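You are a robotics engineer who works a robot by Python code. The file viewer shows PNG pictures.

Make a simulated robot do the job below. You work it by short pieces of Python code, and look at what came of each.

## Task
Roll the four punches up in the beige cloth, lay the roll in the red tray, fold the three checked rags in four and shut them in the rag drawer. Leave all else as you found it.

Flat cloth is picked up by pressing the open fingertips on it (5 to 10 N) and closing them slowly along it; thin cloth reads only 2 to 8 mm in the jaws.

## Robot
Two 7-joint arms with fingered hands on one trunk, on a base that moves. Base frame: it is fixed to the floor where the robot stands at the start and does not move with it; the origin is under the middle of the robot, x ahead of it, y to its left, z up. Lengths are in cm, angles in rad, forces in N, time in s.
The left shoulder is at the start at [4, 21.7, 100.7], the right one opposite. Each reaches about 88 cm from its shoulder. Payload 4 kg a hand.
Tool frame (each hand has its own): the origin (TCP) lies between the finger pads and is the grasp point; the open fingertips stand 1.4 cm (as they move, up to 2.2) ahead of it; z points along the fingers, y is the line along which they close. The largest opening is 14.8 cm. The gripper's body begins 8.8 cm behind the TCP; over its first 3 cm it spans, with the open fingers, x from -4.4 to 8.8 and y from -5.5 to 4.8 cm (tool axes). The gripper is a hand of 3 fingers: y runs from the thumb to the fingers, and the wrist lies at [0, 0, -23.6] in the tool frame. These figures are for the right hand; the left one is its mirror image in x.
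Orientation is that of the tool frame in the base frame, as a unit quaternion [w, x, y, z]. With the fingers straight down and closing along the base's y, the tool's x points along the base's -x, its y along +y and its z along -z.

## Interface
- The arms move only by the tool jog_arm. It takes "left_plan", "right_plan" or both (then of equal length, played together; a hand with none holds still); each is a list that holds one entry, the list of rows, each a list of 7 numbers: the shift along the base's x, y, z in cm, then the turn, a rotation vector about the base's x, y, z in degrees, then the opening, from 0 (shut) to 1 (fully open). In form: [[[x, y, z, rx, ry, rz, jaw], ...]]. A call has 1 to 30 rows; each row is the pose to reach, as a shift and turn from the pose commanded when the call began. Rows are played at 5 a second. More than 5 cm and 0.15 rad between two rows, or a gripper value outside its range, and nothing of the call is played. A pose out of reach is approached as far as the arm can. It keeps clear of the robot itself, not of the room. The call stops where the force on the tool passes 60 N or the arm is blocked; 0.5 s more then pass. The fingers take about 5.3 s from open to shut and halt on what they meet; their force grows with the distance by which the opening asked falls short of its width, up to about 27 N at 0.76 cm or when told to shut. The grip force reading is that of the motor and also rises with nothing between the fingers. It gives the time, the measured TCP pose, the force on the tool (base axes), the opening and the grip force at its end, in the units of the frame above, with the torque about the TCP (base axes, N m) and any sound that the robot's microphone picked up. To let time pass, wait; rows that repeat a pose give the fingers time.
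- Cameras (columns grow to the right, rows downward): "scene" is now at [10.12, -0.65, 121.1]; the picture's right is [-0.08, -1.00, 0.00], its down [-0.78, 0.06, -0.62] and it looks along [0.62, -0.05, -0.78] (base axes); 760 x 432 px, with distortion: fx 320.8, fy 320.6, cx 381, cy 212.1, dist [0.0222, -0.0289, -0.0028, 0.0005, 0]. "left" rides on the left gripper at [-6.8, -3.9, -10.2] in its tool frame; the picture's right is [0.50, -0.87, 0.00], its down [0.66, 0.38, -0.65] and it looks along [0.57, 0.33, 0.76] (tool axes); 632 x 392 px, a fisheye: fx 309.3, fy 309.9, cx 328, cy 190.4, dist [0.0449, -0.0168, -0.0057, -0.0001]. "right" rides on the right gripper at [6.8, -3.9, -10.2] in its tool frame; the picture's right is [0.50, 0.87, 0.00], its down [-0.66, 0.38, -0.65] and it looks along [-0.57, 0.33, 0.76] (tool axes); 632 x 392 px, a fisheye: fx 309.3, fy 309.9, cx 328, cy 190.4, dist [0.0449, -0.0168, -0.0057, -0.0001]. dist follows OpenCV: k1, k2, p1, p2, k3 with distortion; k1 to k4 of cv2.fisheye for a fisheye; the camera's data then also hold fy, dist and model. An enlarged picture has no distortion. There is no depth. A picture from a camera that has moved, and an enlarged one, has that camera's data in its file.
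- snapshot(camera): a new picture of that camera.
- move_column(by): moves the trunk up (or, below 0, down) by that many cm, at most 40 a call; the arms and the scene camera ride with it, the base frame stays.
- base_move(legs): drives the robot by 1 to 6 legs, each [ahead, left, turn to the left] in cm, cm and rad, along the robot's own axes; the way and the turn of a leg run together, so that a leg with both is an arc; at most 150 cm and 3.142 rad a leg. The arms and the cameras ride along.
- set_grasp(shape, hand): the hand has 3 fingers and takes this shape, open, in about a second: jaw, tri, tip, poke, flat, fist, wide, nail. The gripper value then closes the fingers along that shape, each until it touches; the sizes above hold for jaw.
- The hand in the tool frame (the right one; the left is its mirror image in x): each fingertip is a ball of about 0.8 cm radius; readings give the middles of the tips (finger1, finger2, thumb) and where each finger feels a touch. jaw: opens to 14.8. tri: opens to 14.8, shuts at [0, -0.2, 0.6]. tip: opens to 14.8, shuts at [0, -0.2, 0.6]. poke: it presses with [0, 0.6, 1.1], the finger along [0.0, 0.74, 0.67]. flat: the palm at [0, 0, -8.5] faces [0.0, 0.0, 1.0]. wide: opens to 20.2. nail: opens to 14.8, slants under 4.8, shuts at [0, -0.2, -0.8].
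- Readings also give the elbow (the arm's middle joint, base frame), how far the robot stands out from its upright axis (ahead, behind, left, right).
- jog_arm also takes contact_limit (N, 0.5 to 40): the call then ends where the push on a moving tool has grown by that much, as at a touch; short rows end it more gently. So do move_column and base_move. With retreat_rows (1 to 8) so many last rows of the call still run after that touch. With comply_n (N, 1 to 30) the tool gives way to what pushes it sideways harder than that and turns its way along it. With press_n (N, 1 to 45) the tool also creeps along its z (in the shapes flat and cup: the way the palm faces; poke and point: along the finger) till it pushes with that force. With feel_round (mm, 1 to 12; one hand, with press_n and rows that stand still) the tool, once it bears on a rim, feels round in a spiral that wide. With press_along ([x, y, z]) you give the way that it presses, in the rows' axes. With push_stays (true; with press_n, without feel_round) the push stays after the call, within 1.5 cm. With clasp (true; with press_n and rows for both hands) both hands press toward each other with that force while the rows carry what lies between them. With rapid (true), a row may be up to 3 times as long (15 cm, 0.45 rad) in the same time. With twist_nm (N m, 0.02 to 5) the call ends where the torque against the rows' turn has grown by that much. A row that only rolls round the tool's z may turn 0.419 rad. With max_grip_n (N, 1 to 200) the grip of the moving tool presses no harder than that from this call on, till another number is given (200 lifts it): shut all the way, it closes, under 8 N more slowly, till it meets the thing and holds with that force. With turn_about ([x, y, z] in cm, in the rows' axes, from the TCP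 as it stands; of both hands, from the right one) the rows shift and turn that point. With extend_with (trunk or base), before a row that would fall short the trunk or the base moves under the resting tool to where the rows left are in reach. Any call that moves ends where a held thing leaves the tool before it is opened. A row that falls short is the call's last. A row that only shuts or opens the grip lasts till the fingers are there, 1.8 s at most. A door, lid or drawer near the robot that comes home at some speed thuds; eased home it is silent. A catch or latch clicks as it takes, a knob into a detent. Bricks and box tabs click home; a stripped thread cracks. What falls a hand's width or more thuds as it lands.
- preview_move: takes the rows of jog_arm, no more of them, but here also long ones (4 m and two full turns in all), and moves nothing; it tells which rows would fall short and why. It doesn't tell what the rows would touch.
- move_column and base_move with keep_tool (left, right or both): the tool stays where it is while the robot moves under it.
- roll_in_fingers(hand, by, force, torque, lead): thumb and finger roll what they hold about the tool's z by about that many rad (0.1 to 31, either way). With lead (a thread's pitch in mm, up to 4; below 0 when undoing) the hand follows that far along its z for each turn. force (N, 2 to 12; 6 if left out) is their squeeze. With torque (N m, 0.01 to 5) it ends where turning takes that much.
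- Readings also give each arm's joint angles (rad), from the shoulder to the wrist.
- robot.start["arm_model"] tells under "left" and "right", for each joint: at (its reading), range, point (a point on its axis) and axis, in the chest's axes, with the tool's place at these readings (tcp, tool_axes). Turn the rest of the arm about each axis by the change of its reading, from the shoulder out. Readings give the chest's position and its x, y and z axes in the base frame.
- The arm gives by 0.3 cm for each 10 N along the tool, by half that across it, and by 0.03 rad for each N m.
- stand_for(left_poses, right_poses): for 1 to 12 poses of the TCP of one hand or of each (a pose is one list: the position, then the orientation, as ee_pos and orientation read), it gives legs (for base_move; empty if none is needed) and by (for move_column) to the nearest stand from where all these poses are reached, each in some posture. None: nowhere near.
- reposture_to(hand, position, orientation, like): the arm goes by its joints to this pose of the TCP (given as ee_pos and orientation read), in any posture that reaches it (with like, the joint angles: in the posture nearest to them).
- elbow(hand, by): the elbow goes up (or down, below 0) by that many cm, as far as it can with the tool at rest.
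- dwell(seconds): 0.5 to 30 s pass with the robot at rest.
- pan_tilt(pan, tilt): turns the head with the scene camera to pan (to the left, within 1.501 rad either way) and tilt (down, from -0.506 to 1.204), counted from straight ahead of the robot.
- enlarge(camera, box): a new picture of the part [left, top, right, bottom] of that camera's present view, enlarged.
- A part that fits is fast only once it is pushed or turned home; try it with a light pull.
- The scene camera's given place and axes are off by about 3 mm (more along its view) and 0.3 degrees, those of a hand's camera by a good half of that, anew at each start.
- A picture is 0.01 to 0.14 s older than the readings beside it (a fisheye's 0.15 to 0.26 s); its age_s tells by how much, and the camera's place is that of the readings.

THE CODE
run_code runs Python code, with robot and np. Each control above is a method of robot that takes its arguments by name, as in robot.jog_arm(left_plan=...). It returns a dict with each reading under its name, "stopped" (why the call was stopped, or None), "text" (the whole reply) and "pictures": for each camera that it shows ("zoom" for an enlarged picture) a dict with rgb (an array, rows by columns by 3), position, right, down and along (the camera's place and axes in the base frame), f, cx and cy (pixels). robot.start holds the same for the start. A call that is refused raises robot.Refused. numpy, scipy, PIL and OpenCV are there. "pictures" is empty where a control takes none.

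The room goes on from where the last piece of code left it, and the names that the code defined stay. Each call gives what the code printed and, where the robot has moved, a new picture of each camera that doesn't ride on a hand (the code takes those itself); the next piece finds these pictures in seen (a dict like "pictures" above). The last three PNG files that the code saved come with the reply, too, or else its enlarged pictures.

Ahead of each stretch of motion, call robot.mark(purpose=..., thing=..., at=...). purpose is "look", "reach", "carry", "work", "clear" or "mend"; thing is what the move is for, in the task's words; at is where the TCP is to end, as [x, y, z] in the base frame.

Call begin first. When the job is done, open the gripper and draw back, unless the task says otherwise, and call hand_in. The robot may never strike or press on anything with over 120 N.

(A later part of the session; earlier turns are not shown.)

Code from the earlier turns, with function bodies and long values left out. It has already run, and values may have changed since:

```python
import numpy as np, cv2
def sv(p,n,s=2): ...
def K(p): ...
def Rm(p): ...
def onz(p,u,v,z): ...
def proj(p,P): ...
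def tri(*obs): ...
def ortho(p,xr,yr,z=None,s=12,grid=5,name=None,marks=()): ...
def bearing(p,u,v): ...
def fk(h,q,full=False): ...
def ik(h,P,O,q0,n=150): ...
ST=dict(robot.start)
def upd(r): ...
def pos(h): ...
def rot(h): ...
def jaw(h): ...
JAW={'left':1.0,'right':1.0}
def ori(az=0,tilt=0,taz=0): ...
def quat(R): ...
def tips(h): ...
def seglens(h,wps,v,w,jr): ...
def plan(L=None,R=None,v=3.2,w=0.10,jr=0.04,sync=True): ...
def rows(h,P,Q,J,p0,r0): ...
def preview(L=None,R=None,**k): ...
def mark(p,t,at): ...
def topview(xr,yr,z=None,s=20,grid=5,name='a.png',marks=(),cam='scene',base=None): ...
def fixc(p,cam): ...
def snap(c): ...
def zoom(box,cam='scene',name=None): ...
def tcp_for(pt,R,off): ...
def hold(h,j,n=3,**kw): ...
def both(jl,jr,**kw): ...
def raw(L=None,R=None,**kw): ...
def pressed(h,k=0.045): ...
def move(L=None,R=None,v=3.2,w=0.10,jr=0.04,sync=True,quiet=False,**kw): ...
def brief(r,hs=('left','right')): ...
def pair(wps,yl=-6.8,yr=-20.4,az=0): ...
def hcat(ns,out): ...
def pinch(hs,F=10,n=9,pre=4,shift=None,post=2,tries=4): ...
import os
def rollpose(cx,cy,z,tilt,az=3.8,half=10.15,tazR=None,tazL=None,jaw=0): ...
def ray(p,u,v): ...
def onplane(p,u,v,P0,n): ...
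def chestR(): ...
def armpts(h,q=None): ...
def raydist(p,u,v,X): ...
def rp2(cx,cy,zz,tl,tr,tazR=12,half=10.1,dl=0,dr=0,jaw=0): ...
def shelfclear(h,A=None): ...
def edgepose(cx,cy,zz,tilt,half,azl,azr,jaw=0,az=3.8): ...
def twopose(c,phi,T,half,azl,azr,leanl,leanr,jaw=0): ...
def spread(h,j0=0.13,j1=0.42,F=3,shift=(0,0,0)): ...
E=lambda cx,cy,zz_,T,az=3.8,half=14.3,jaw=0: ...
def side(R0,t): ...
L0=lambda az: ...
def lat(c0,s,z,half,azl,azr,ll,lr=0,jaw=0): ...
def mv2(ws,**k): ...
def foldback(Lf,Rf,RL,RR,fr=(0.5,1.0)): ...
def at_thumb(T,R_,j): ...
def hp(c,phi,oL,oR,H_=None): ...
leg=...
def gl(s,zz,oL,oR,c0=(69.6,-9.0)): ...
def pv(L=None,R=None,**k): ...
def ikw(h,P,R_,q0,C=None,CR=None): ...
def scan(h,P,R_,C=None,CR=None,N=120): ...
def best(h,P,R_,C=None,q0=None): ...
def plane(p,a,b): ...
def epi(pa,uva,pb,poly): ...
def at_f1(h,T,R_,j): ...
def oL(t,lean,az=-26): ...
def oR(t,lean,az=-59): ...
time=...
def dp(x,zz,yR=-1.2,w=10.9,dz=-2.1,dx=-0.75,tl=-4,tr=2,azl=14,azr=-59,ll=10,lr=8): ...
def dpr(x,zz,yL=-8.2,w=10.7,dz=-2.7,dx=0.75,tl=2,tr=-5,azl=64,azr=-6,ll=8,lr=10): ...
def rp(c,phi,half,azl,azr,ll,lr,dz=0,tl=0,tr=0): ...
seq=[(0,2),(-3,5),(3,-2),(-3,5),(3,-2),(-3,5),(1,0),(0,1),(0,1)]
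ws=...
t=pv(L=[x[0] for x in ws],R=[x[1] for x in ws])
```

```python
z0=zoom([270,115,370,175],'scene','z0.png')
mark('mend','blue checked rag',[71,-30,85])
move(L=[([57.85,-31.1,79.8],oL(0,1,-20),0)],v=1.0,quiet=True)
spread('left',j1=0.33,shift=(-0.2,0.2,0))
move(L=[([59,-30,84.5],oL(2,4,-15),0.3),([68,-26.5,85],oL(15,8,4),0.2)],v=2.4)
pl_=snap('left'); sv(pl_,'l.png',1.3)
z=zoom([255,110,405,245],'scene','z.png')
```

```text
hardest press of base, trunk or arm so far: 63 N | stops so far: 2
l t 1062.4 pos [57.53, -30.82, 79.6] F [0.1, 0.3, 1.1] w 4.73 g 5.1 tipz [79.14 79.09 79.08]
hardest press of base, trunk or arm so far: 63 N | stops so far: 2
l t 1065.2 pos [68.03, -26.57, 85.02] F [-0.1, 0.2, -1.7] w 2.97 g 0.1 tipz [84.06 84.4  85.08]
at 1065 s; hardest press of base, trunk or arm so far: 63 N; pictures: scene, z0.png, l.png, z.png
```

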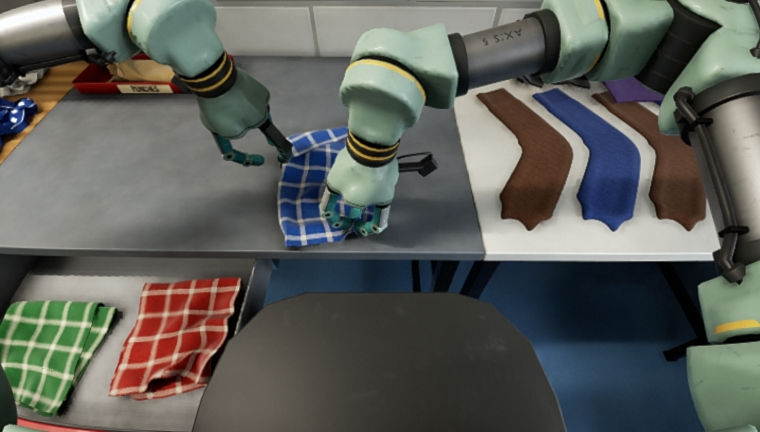

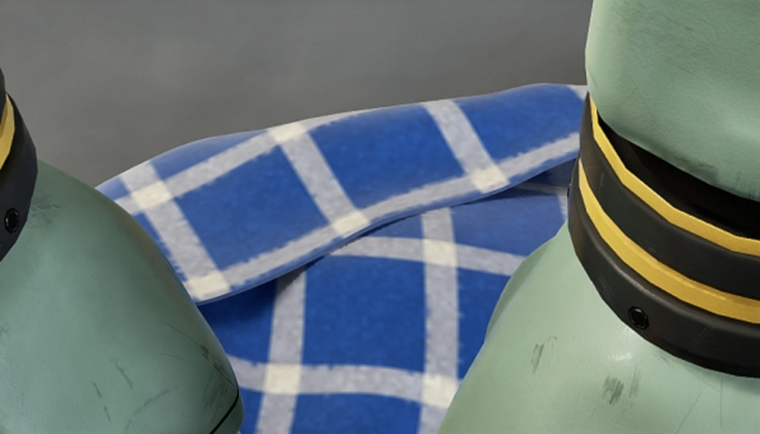

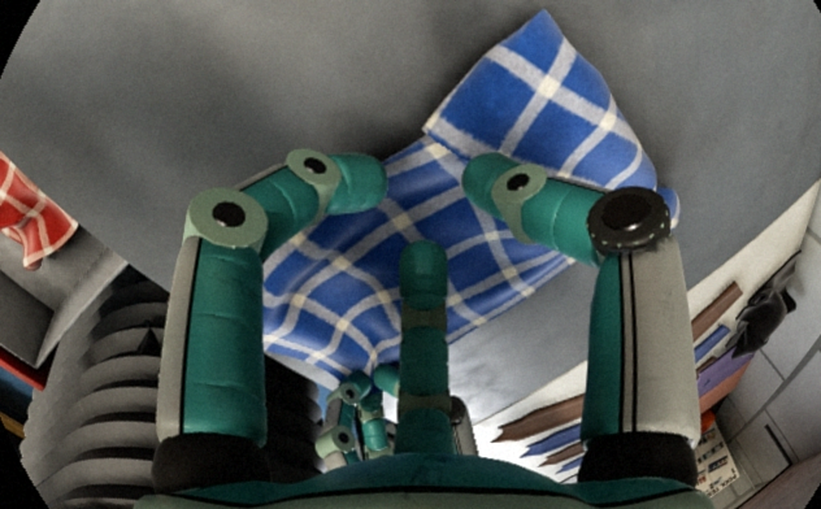

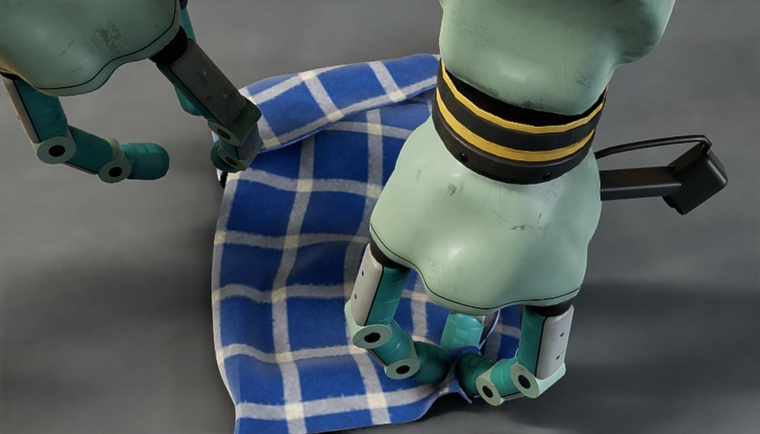

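```python
k=1.3
print('rim at crease',tri((pl_,423/k,131/k),(z,220,180)))
print('cross 2',tri((pl_,548/k,85/k),(z0,148,192)))
print('cross 2b',tri((pl_,608/k,121/k),(z0,287,135)))
print('apex',onz(pl_,544/k,9/k,78.8).round(1))
for uv in[(200,303),(270,280),(350,238),(490,195)]:
    print(uv,[onz(z0,*uv,zz).round(1) for zz in(79,79.6,80.2)])
ortho(pl_,(66,88),(-42,-20),79.3,30,2,'lo.png',marks=[t[:2] for t in tips('left')])
ortho(z0,(66,88),(-42,-20),79.3,30,2,'o.png')
```

```text
rim at crease (array([ 69.54, -26.52,  79.69]), [0.02, 0.02])
cross 2 (array([ 75.05, -26.77,  80.79]), [0.03, 0.03])
cross 2b (array([ 77.54, -29.91,  80.92]), [0.08, 0.08])
apex [ 76.9 -24.4  78.8]
(200, 303) [array([ 72.9, -28.3,  79. ]), array([ 72.2, -28.6,  79.6]), array([ 71.6, -28.9,  80.2])]
(270, 280) [array([ 73.9, -29.9,  79. ]), array([ 73.2, -30.2,  79.6]), array([ 72.6, -30.4,  80.2])]
(350, 238) [array([ 75.7, -31.6,  79. ]), array([ 75. , -31.9,  79.6]), array([ 74.3, -32.1,  80.2])]
(490, 195) [array([ 77.7, -35.1,  79. ]), array([ 77. , -35.3,  79.6]), array([ 76.3, -35.4,  80.2])]
at 1065 s; hardest press of base, trunk or arm so far: 63 N; pictures: lo.png, o.png
```

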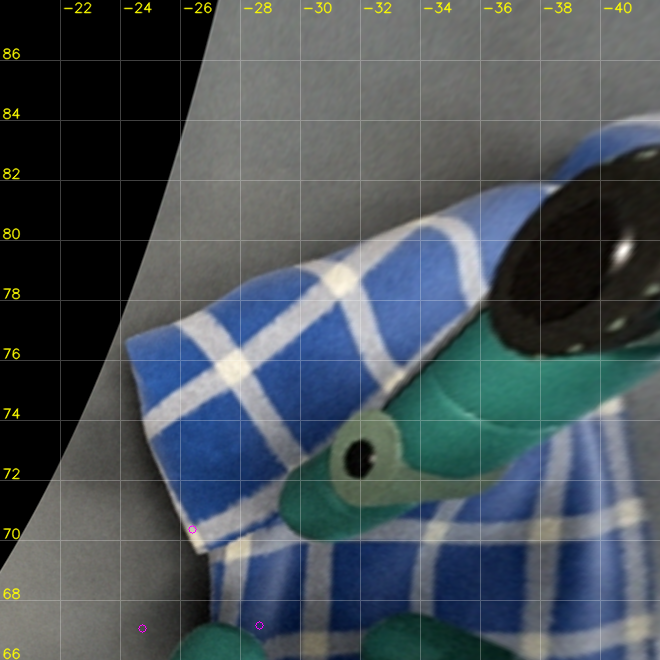

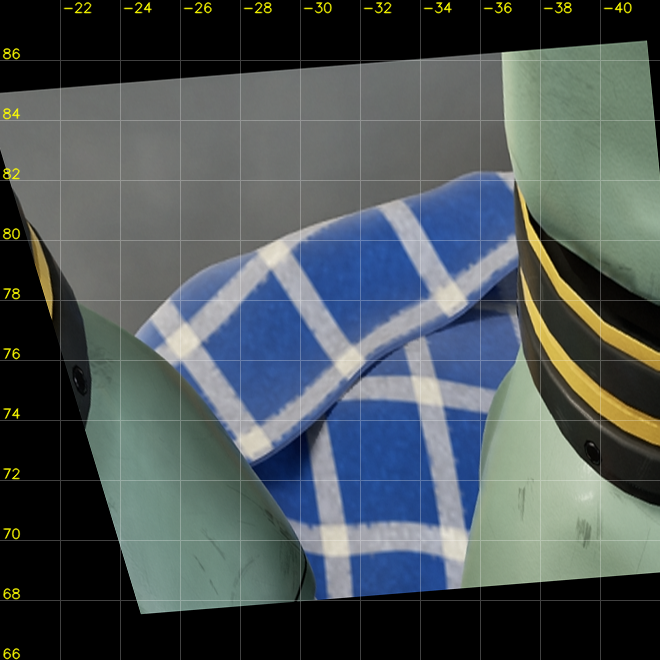

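```python
def at_f2(h,T,R_,j):
    r_=0.8+7.4*j;sx=-1 if h=='right' else 1
    return (np.array(T,float)-R_.apply([sx*0.866*r_,0.5*r_,0.6]),R_,j)
OC=ori(-25,24,35)
Lw=[at_f2('left',[69.0,-31.6,82],OC,0.33),at_f2('left',[69.9,-31.0,79.75],OC,0.34)+(3,),at_f2('left',[72.0,-29.6,79.65],OC,0.30)+(4,)]
Lw2=[at_f2('left',[72.7,-29.1,79.9],OC,0.14)+(5,),at_f2('left',[72.9,-29.0,80.3],OC,0.0)+(5,)]
print([w[0].round(1) for w in Lw+Lw2])
t=pv(L=Lw+Lw2);print(t)
if 'every row' in t:
    mark('mend','blue checked rag',Lw2[-1][0])
    move(L=Lw,v=1.6)
    pl_=snap('left'); sv(pl_,'l.png',1.3)
    z=zoom([255,110,385,200],'scene','z.png')
```

```text
[array([ 71.2, -30. ,  83.9]), array([ 72.2, -29.4,  81.6]), array([ 74.1, -28.2,  81.4]), array([ 73.9, -28.3,  81.2]), array([ 73.3, -28.7,  81.2])]
every row is in reach
hardest press of base, trunk or arm so far: 63 N | stops so far: 2
l t 1069.1 pos [74.08, -28.25, 81.45] F [-0.3, 0.4, -0.6] w 3.59 g 1.8 tipz [81.48 80.19 81.54]
at 1069 s; hardest press of base, trunk or arm so far: 63 N; pictures: scene, l.png, z.png
```

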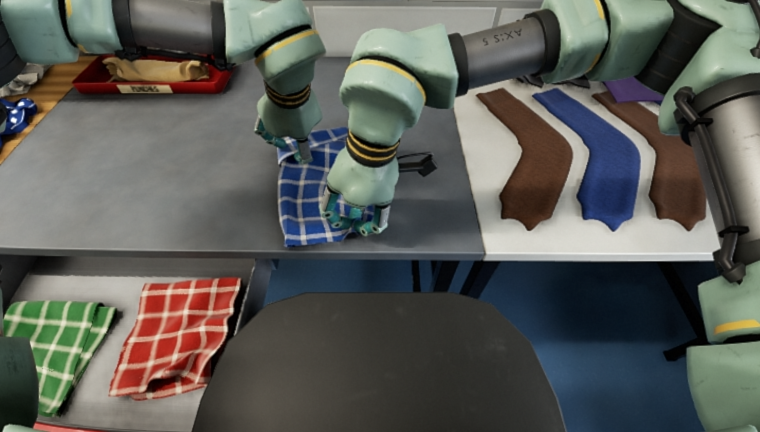

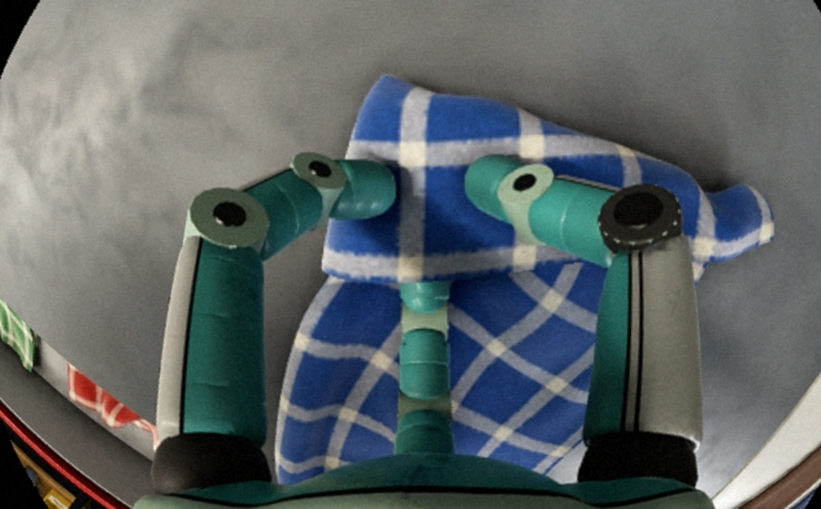

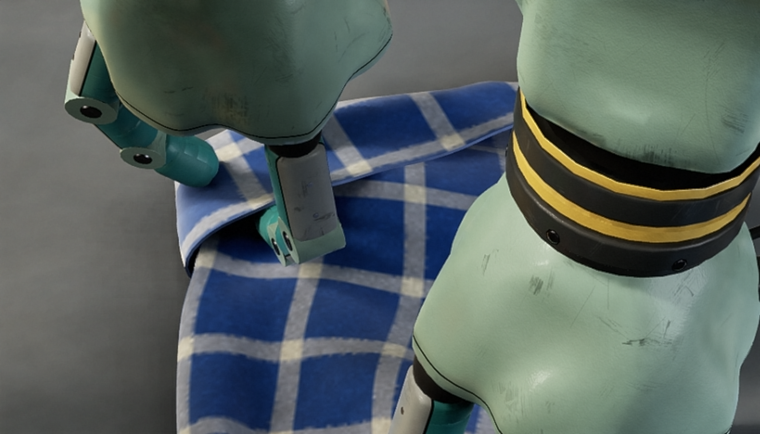

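```python
move(L=Lw2,quiet=True);raw(L=[[0,0,0,0,0,0,0]]*2);print(ST['left_fingertips'])
Lw=[([76,-28.2,84.5],ori(-25,18,30),0),([81.5,-27.8,84.5],ori(-25,10,20),0),([85.8,-27.8,82.0],ori(-25,5,10),0)]
t=pv(L=Lw);print(t)
if 'every row' in t:
    mark('mend','blue checked rag',[85.8,-27.8,82])
    move(L=Lw,v=1.2,contact_limit=5)
    pl_=snap('left'); sv(pl_,'l.png',1.3)
    z=zoom([255,85,405,245],'scene','z.png')
```

```text
hardest press of base, trunk or arm so far: 63 N | stops so far: 2
l t 1072.1 pos [73.31, -28.72, 81.17] F [0.3, 0.9, -0.2] w 1.63 g 26.6 tipz [81.37 80.79 81.18]
[[-0.57, -0.14, 0.03], [0.65, 0.43, 0.07], [0.08, -0.92, 0.17]]
every row is in reach
hardest press of base, trunk or arm so far: 63 N | stops so far: 2
l t 1079.4 pos [85.79, -27.68, 82.03] F [-0.4, 0.1, -0.2] w 1.61 g 27.4 tipz [82.04 81.89 81.92]
at 1079 s; hardest press of base, trunk or arm so far: 63 N; pictures: scene, l.png, z.png
```

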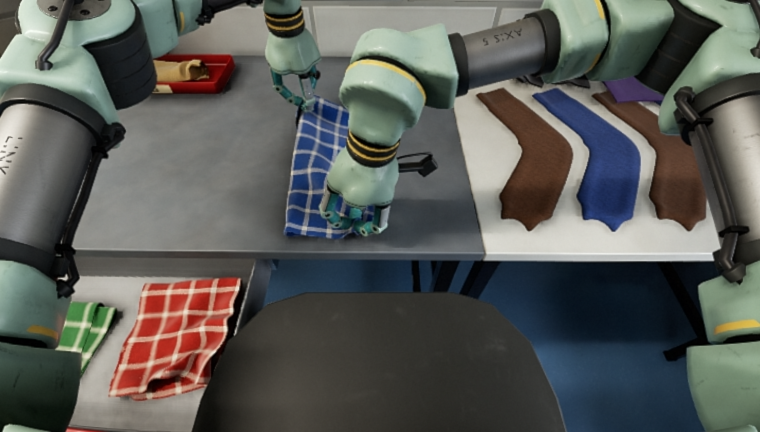

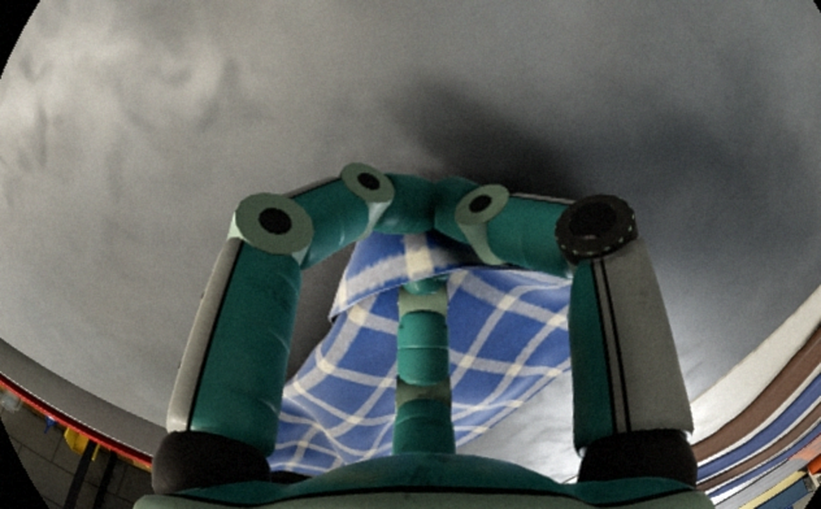

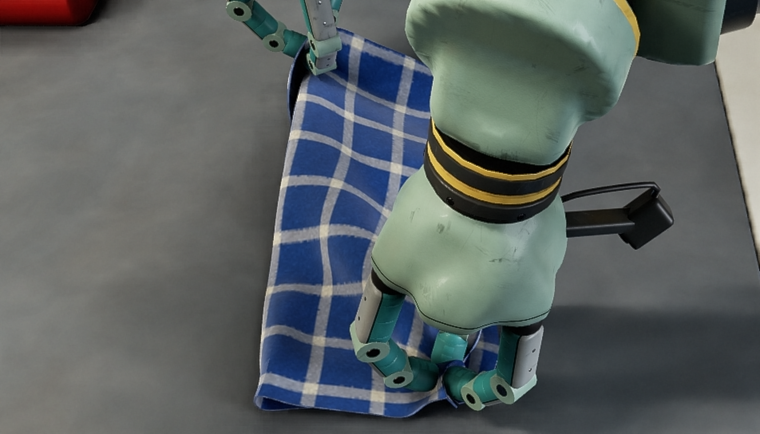

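```python
JAW['left']=0.11
O1=ori(-25,12,20);O2=ori(-25,22,20)
Lw=[at_f2('left',[85.6,-28.0,81.5],O1,0.2)+(4,),at_f2('left',[87.3,-27.3,80.6],O2,0.28)+(4,),at_f2('left',[91.0,-25.8,80.2],ori(-25,27,20),0.28)+(5,)]
print([w[0].round(1) for w in Lw])
t=pv(L=Lw);print(t)
if 'every row' in t:
    mark('mend','blue checked rag',Lw[-1][0])
    r=move(L=Lw,contact_limit=7)
    print(ST['right_force'],shelfclear('left'))
    pl_=snap('left'); sv(pl_,'l.png',1.3)
    z=zoom([255,65,405,225],'scene','z.png')
```

```text
[array([ 87.3, -26.8,  82.5]), array([ 89.3, -25.8,  82.2]), array([ 92.8, -24.3,  82. ])]
every row is in reach
hardest press of base, trunk or arm so far: 63 N | stops so far: 2
l t 1083.5 pos [92.77, -24.34, 81.95] F [-0.5, 0.2, -1.3] w 4.05 g 0.0 tipz [81.77 80.2  82.4 ]
[0.5, 0.5, 0.7] [29.5, 27.0]
at 1083 s; hardest press of base, trunk or arm so far: 63 N; pictures: scene, l.png, z.png
```

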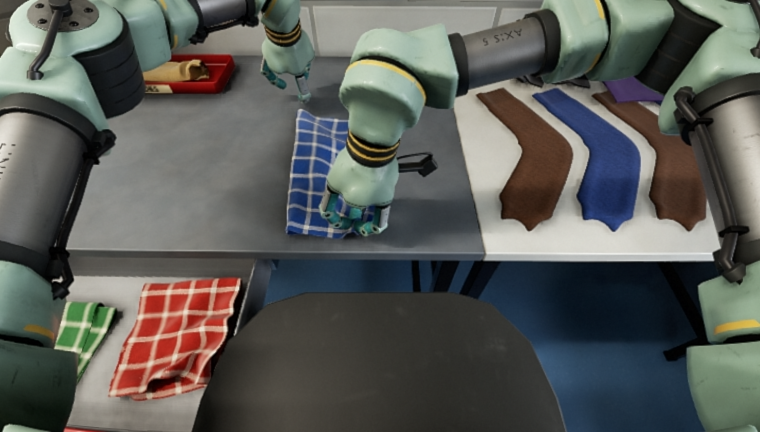

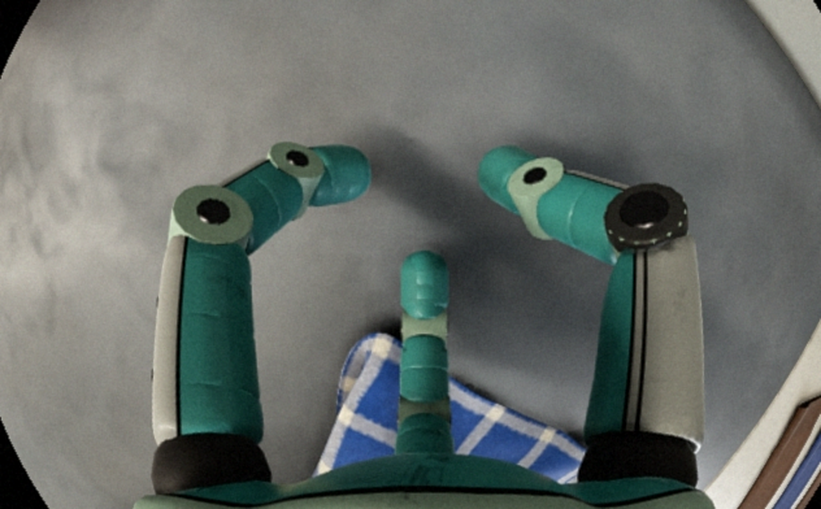

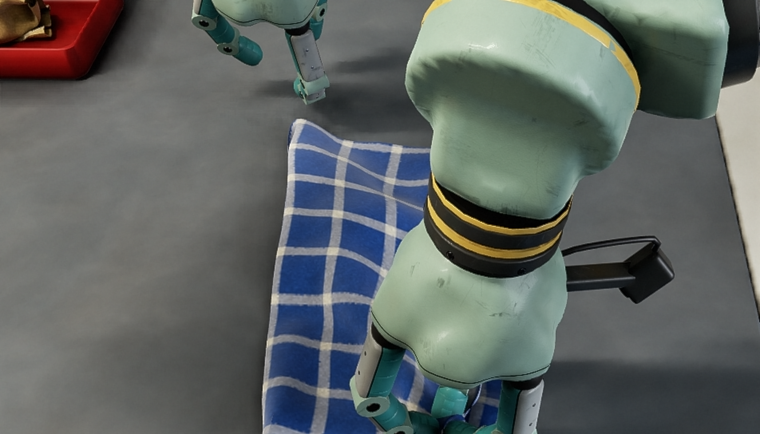

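```python
Lw=[([88,-24.5,86],ori(-25,18,15),0.29),([72,-27,87],ori(-23,6,-20),0.30),([59,-30.5,84.5],oL(0,3,-22),0.30)]
t=pv(L=Lw);print(t)
if 'every row' in t:
    mark('reach','blue checked rag',[59,-30.5,84.5])
    move(L=Lw,v=3.0)
    pl_=snap('left'); sv(pl_,'l.png',1.3)
    ortho(pl_,(50,72),(-46,-20),78.9,28,2,'lo.png',marks=[t[:2] for t in tips('left')])
    z=zoom([255,160,405,260],'scene','z.png')
```

```text
every row is in reach
hardest press of base, trunk or arm so far: 63 N | stops so far: 2
l t 1087.4 pos [59.07, -30.52, 84.49] F [0.2, 0.7, -0.4] w 4.4 g 0.1 tipz [83.73 84.01 83.94]
at 1087 s; hardest press of base, trunk or arm so far: 63 N; pictures: scene, l.png, lo.png, z.png
```

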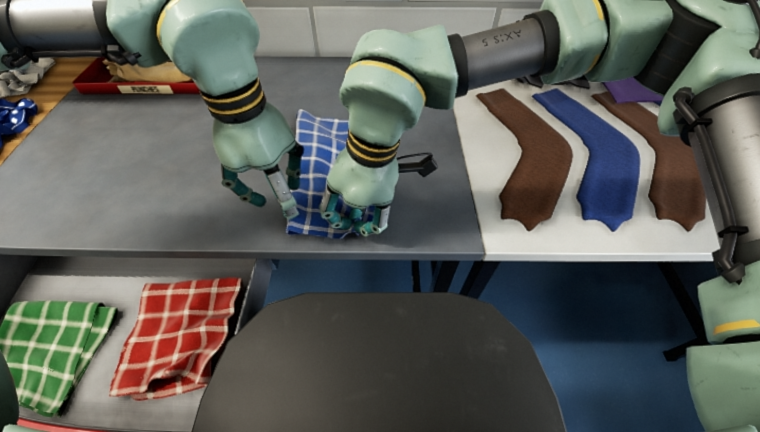

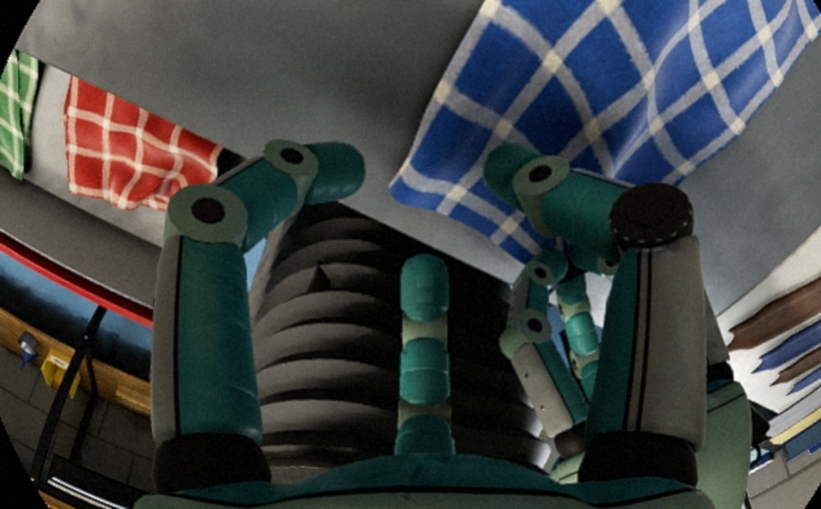

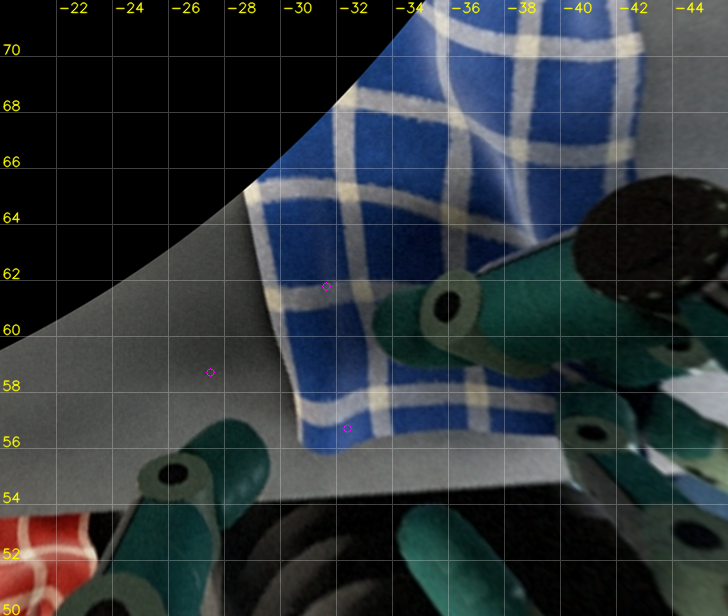

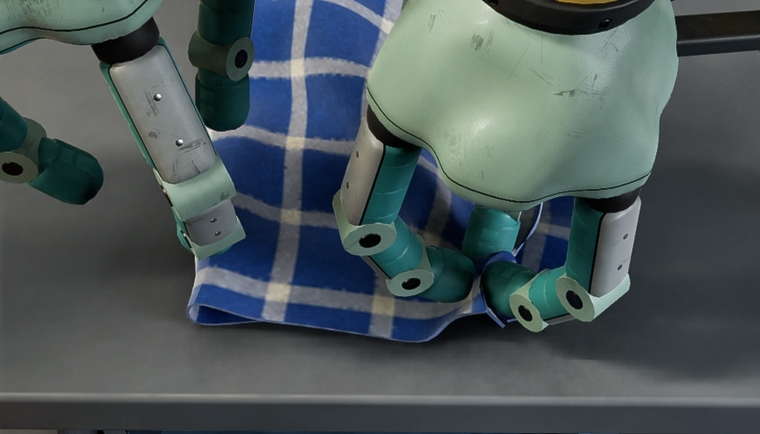

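```python
Lw=[([59.15,-31.5,79.9],oL(0,1.5,-17),0.29)]
t=pv(L=Lw);print(t)
if 'every row' in t:
    move(L=Lw,v=1.8,quiet=True)
    pinch(['left'],n=11)
    pl_=snap('left'); sv(pl_,'l1.png',1.3)
    if ST['left_gripper_width']>1.3:
        ws=[rp([59.5,-36,87],88,4.85,-15,-8,7,11),rp([63,-35.5,100],92,5.0,0,-8,10,10),rp([65,-35,113.5],94,5.0,12,-8,10,10)]
        t=pv(L=[x[0] for x in ws],R=[x[1] for x in ws]);print(t)
        if 'every row' in t:
            mark('work','blue checked rag',[65,-30,113.5])
            mv2(ws,v=2.2,w=0.09)
            time.sleep(1.5)
            z=zoom([195,0,425,200],'scene','z.png')
            pr=snap('right'); sv(pr,'r.png',1.3)
```

```text
every row is in reach
hardest press of base, trunk or arm so far: 63 N | stops so far: 2
l t 1093.8 pos [59.25, -31.65, 79.31] F [1.2, 0.1, 10.0] w 2.09 g 27.5 tipz [79.09 79.12 79.16]
left [[-0.84, 0.44, 0.19], [0.9, 0.63, 0.21], [0.01, -1.06, 0.16]]
every row is in reach
hardest press of base, trunk or arm so far: 63 N | stops so far: 2
l t 1097.6 pos [64.56, -29.96, 113.55] F [0.1, -2.3, -1.2] w 1.96 g 26.8 tipz [113.24 113.53 113.27]
r t 1097.6 pos [65.47, -39.91, 113.44] F [0.2, 3.2, -0.8] w 1.74 g 27.0 tipz [113.14 113.54 113.17]
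at 1100 s; hardest press of base, trunk or arm so far: 63 N; pictures: scene, l1.png, z.png, r.png
```

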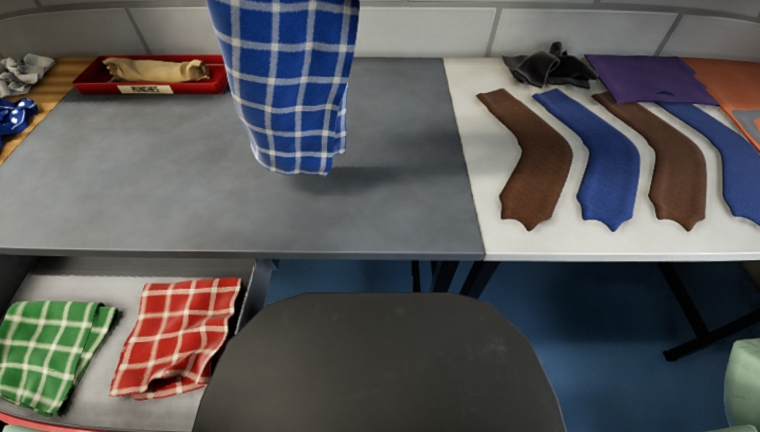

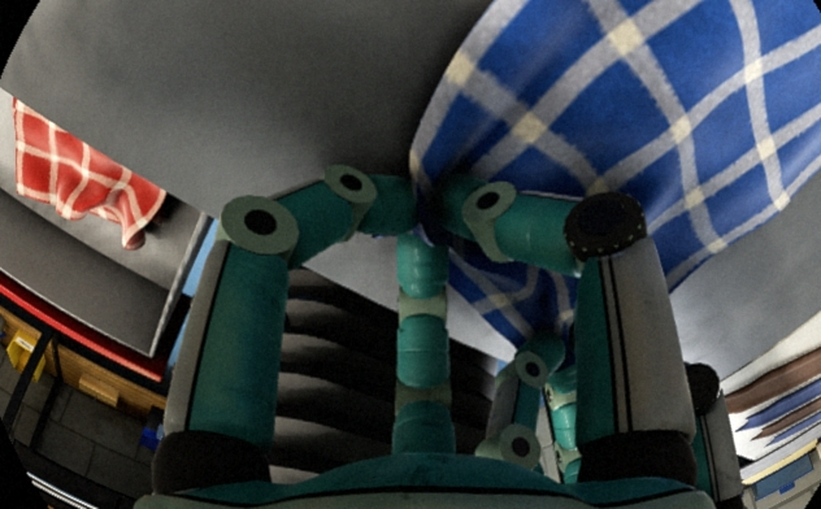

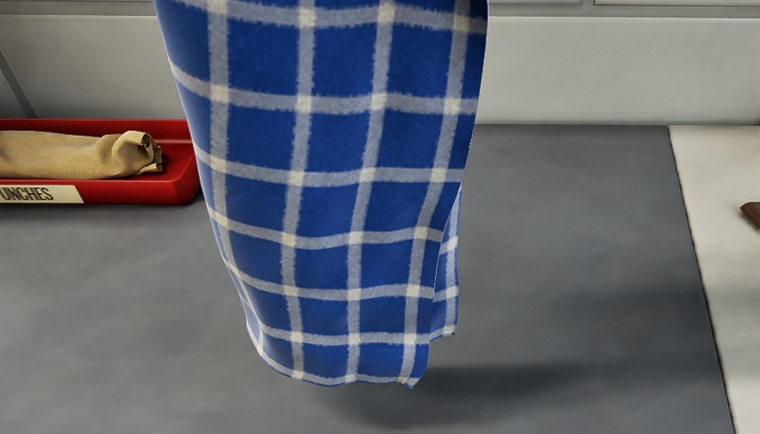

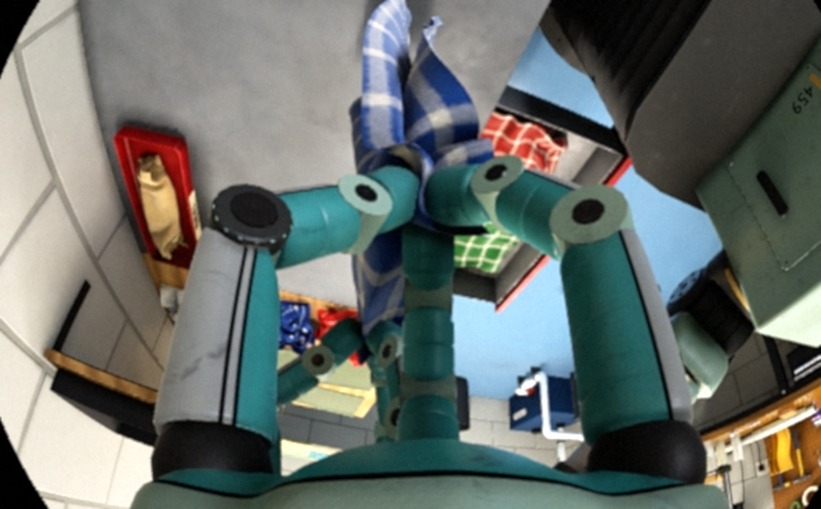

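```python
mark('carry','blue checked rag',[42.5,8.5,113.5])
bx,by,hd=ST['robot x, y, heading']
r=upd(robot.base_move(legs=[leg(-3.2-bx,0.5,hd),leg(0,-10.3-by-0.5,hd)]));brief(r);print(ST['robot x, y, heading'])
time.sleep(1.5)
p=snap('scene'); sv(p,'s.png',1.5)
pr=snap('right'); sv(pr,'r.png',1.3)
```

```text
hardest press of base, trunk or arm so far: 63 N | stops so far: 2
l t 1103.8 pos [42.63, 8.34, 113.5] F [0.2, -2.8, -0.1] w 1.94 g 26.9 tipz [113.19 113.48 113.22]
r t 1103.8 pos [43.58, -1.59, 113.45] F [0.3, 3.6, -0.1] w 1.74 g 26.8 tipz [113.15 113.55 113.18]
[-2.04, -10.26, 0.086]
at 1106 s; hardest press of base, trunk or arm so far: 63 N; pictures: scene, s.png, r.png
```

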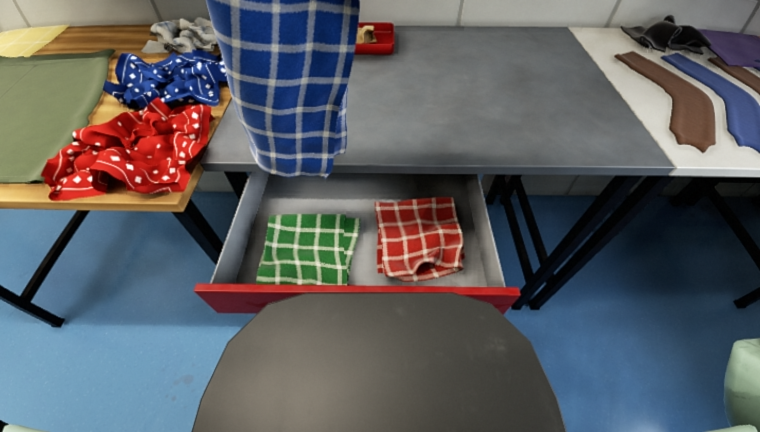

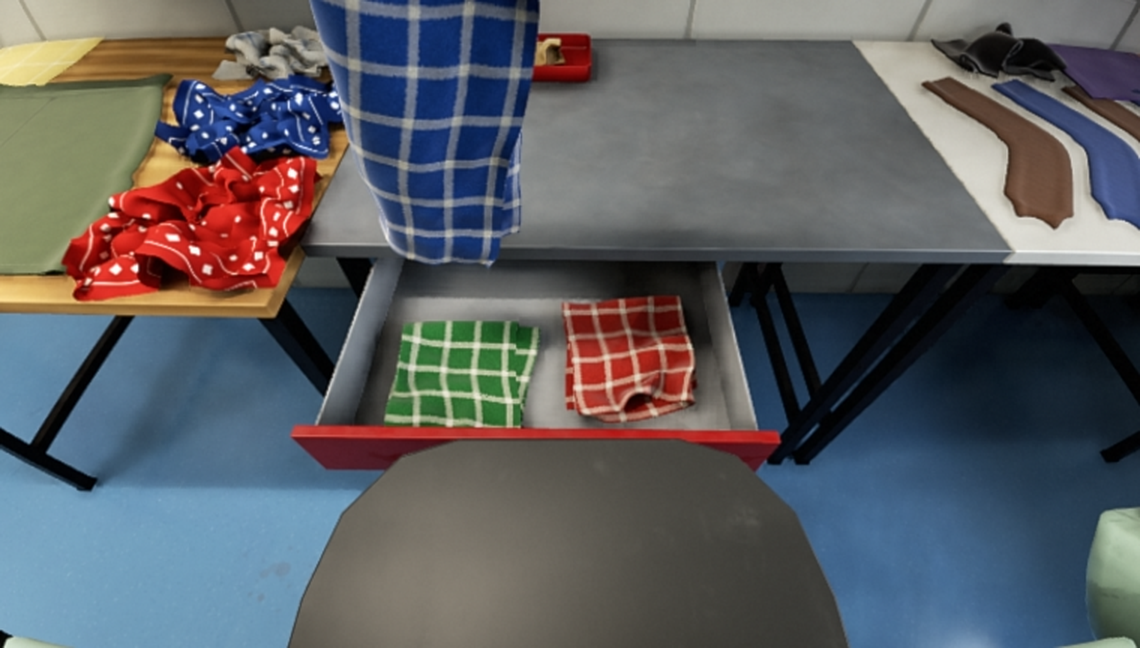

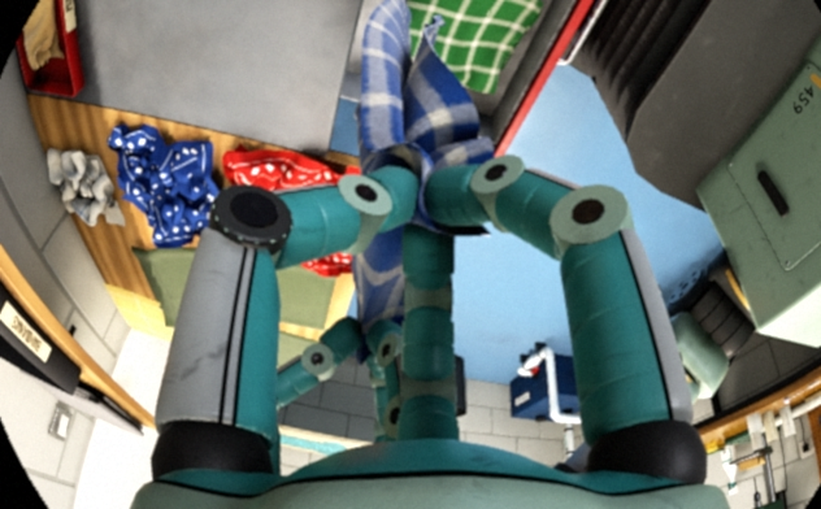

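```python
z=zoom([230,100,370,195],'scene','z.png')
zr=zoom([265,0,375,90],'right','zr.png')
print('front corner',tri((p,489/1.5,266/1.5),(pr,437/1.3,17/1.3)))
for x in(42,43.5,45,47):
    print(x,[onplane(p,u/1.5,v/1.5,np.array([x,0,0.]),np.array([1.,0.07,0])).round(1) for u,v in[(393,250),(425,263),(489,266),(520,232)]])
print('green corners',[onz(p,u/1.5,v/1.5,67.5).round(1) for u,v in[(404,321),(538,326),(521,426),(385,424)]])
```

```text
front corner (array([43.12,  2.04, 82.3 ]), [0.1, 0.1])
42 [array([41.2, 11.2, 85.8]), array([41.4,  8.4, 84. ]), array([41.9,  1.7, 83.6]), array([42.1, -1.9, 88.4])]
43.5 [array([42.7, 12.1, 84.3]), array([42.9,  9.2, 82.4]), array([43.3,  2.2, 82.1]), array([43.6, -1.6, 87.1])]
45 [array([44.1, 13. , 82.9]), array([44.3,  9.9, 80.9]), array([44.8,  2.7, 80.5]), array([45.1, -1.3, 85.7])]
47 [array([46. , 14.2, 80.9]), array([46.2, 10.9, 78.9]), array([46.8,  3.4, 78.5]), array([47.1, -0.8, 83.9])]
green corners [array([45.8, 16.5, 67.5]), array([46.5, -2. , 67.5]), array([31.6, -1.9, 67.5]), array([30.5, 14.2, 67.5])]
at 1106 s; hardest press of base, trunk or arm so far: 63 N; pictures: z.png, zr.png
```

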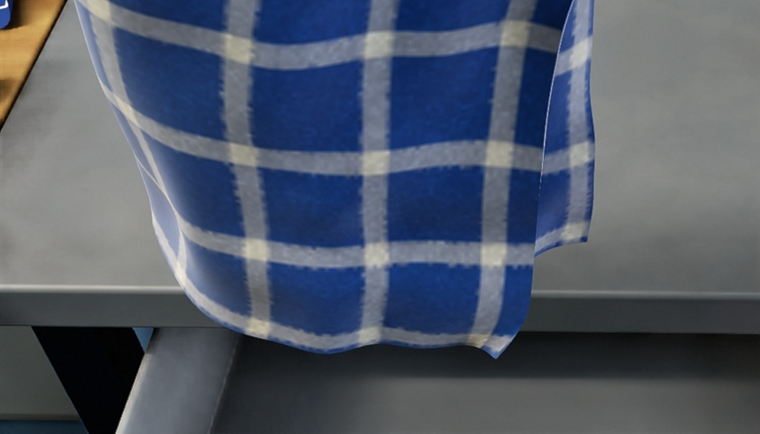

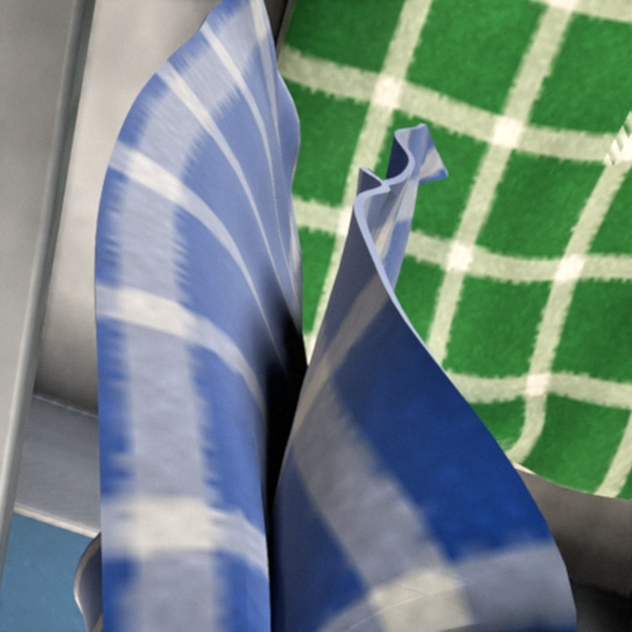

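```python
def dpb(x,zz,yR=-0.4,w=9.9,dz=-1.0,dx=-0.7,tl=-3,tr=-3,azl=12,azr=-8,ll=10,lr=10):
    y=yR+(x-33)*0.07
    return (([x+dx,y+w,zz+dz],oL(tl,ll,azl),0),([x,y,zz],oR(tr,lr,azr),0))
a=[dpb(38,110.5),dpb(32.2,105),dpb(31.8,100.8)]
b=[dpb(33.2,98.9),dpb(37.8,96.6),dpb(45.3,89.2,tl=0,tr=0),dpb(50.2,84.2,tl=4,tr=4)]
t=pv(L=[x[0] for x in a+b],R=[x[1] for x in a+b]);print(t)
if 'every row' in t:
    mark('work','blue checked rag',b[-1][1][0])
    mv2(a,v=1.3,quiet=True)
    time.sleep(1.0)
    z0=zoom([215,130,385,295],'scene','z0.png')
    mv2(b,v=1.1)
    z=zoom([215,130,385,295],'scene','z.png')
    pr=snap('right'); pl_=snap('left')
    sv(pl_,'l.png',1.2);sv(pr,'r.png',1.2);hcat(['l.png','r.png'],'h.png');os.remove('l.png');os.remove('r.png')
```

```text
every row is in reach
hardest press of base, trunk or arm so far: 63 N | stops so far: 2
l t 1115.0 pos [49.51, 10.68, 83.23] F [0.0, -2.6, -0.1] w 1.94 g 27.6 tipz [82.88 83.17 83.03]
r t 1115.0 pos [50.2, 0.82, 84.21] F [-0.1, 3.5, -0.5] w 1.74 g 26.3 tipz [83.87 84.29 84.02]
at 1115 s; hardest press of base, trunk or arm so far: 63 N; pictures: scene, z0.png, z.png, h.png
```

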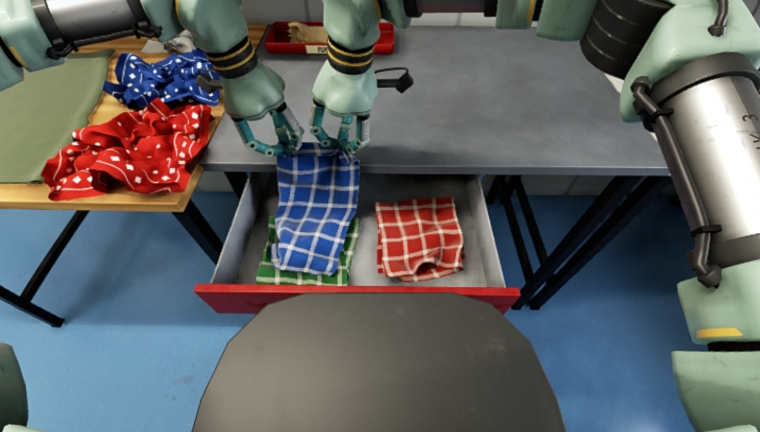

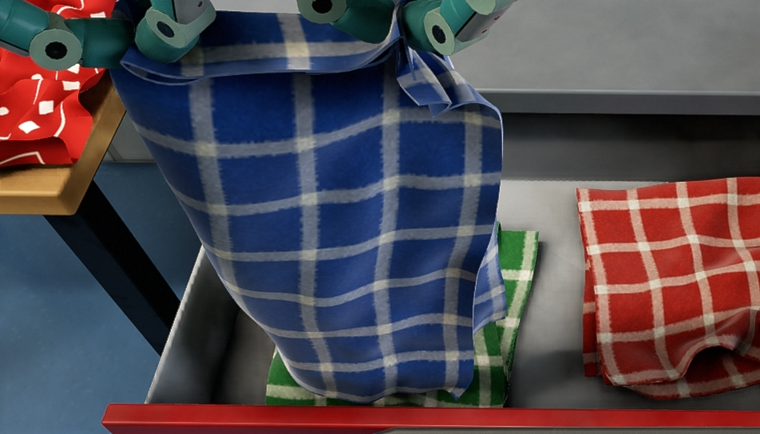

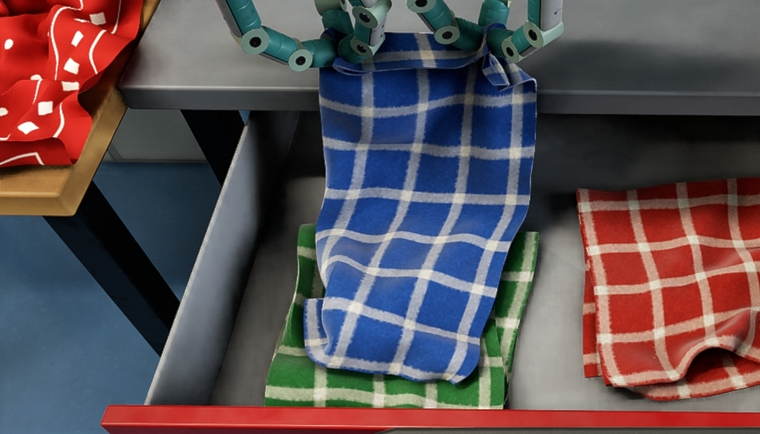

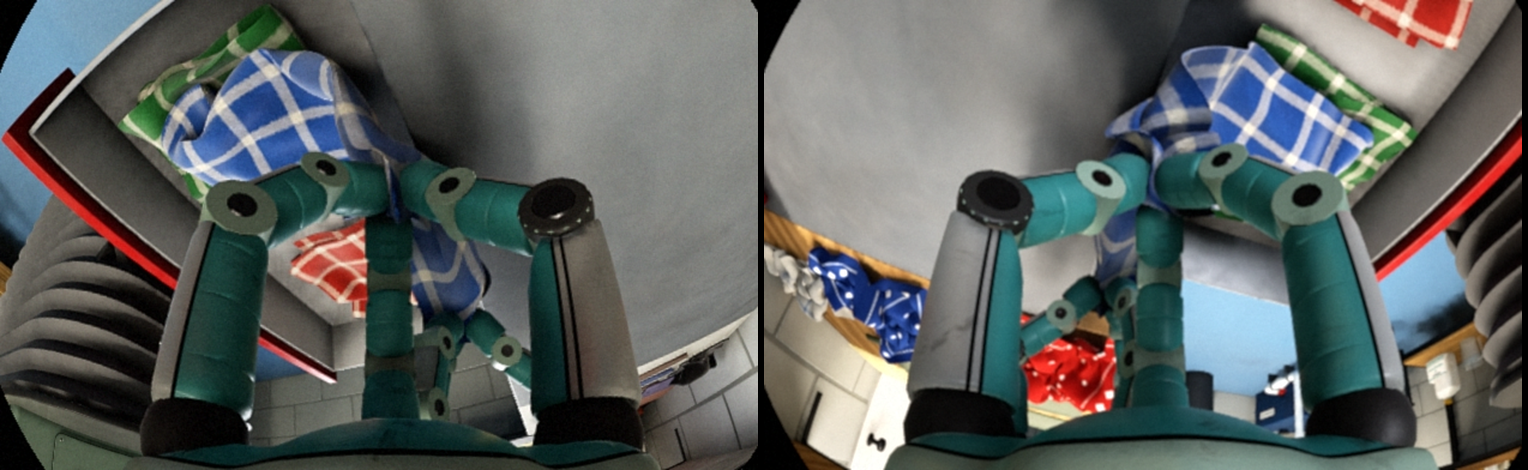

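```python
zr=zoom([280,0,560,190],'right','zr.png')
zl=zoom([90,0,360,200],'left','zl.png')
```

```text
at 1115 s; hardest press of base, trunk or arm so far: 63 N; pictures: zr.png, zl.png
```

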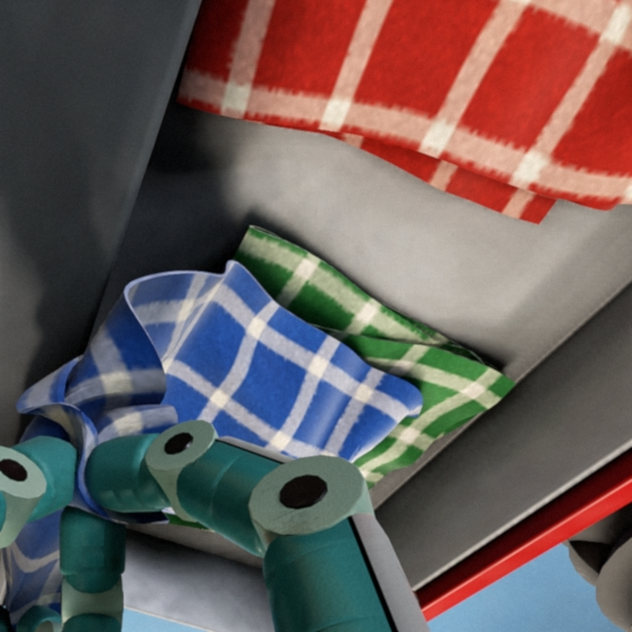

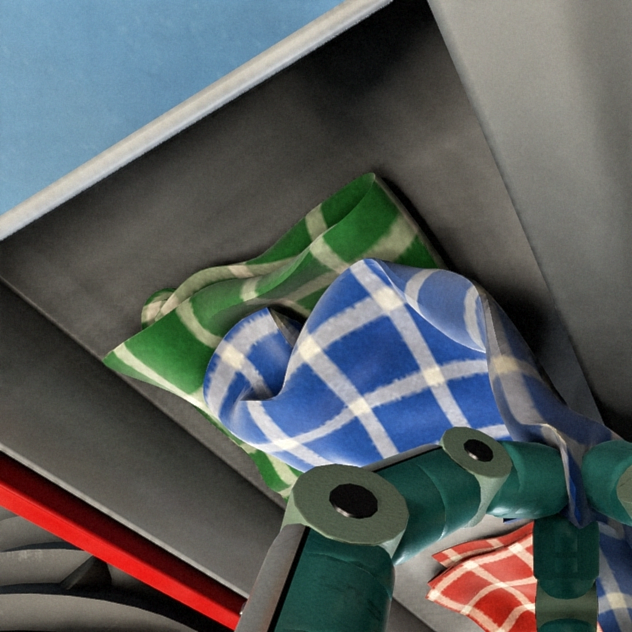

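```python
up=[dpb(46,92,tl=0,tr=0),dpb(37,101.5),dpb(33,108.5,yR=0.5,tl=-6,tr=-6),dpb(22.3,108.3,yR=2.6,tl=-12,tr=-15,lr=12),dpb(22.0,102.3,yR=2.6,tl=-12,tr=-15,lr=12)]
fw=[dpb(30,101.8,yR=1.6,tl=-8,tr=-9),dpb(38,98.0,yR=0.4),dpb(45,91.3,tl=0,tr=0),dpb(50.2,84.2,tl=4,tr=4)]
print(pv(L=[x[0] for x in up],R=[x[1] for x in up]))
print(pv(L=[x[0] for x in up+fw],R=[x[1] for x in up+fw]))
print([(x[0][0].round(1) if hasattr(x[0][0],'round') else np.round(x[0][0],1),np.round(x[1][0],1)) for x in up[-1:]])
```

```text
every row is in reach
every row is in reach
[(array([ 21.3,  11.7, 101.3]), array([ 22. ,   1.8, 102.3]))]
at 1115 s; hardest press of base, trunk or arm so far: 63 N; pictures: scene
```

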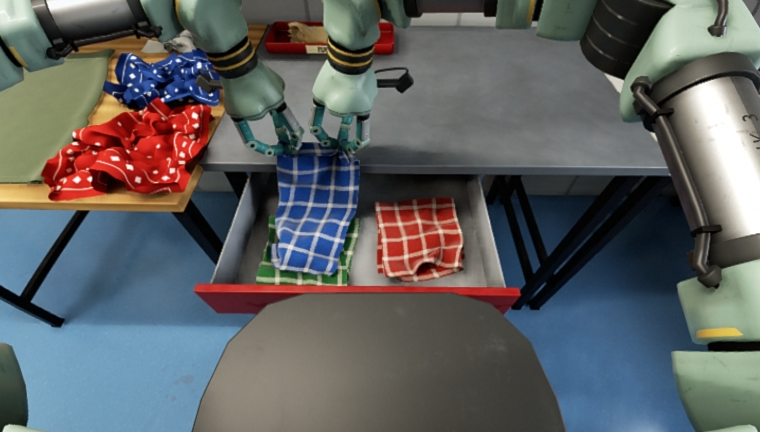

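```python
up=[dpb(46,92,tl=0,tr=0),dpb(37,101.5),dpb(33,108.5,yR=1.0,tl=-6,tr=-6),dpb(22.3,108.3,yR=3.8,tl=-12,tr=-16,lr=13)]
t=pv(L=[x[0] for x in up],R=[x[1] for x in up]);print(t)
if 'every row' in t:
    mark('mend','blue checked rag',up[-1][1][0])
    mv2(up,v=1.8)
    time.sleep(2)
    p=snap('scene'); sv(p,'s.png',1.5)
    pr=snap('right'); sv(pr,'r.png',1.3)
    pl_=snap('left'); sv(pl_,'l.png',1.3)
```

```text
every row is in reach
hardest press of base, trunk or arm so far: 63 N | stops so far: 2
l t 1120.2 pos [21.61, 12.97, 107.31] F [0.6, -2.4, 0.8] w 1.94 g 27.3 tipz [107.11 107.4  106.82]
r t 1120.2 pos [22.4, 3.0, 108.35] F [0.9, 5.5, -1.6] w 1.74 g 27.0 tipz [108.13 108.57 107.79]
at 1123 s; hardest press of base, trunk or arm so far: 63 N; pictures: scene, s.png, r.png, l.png
```

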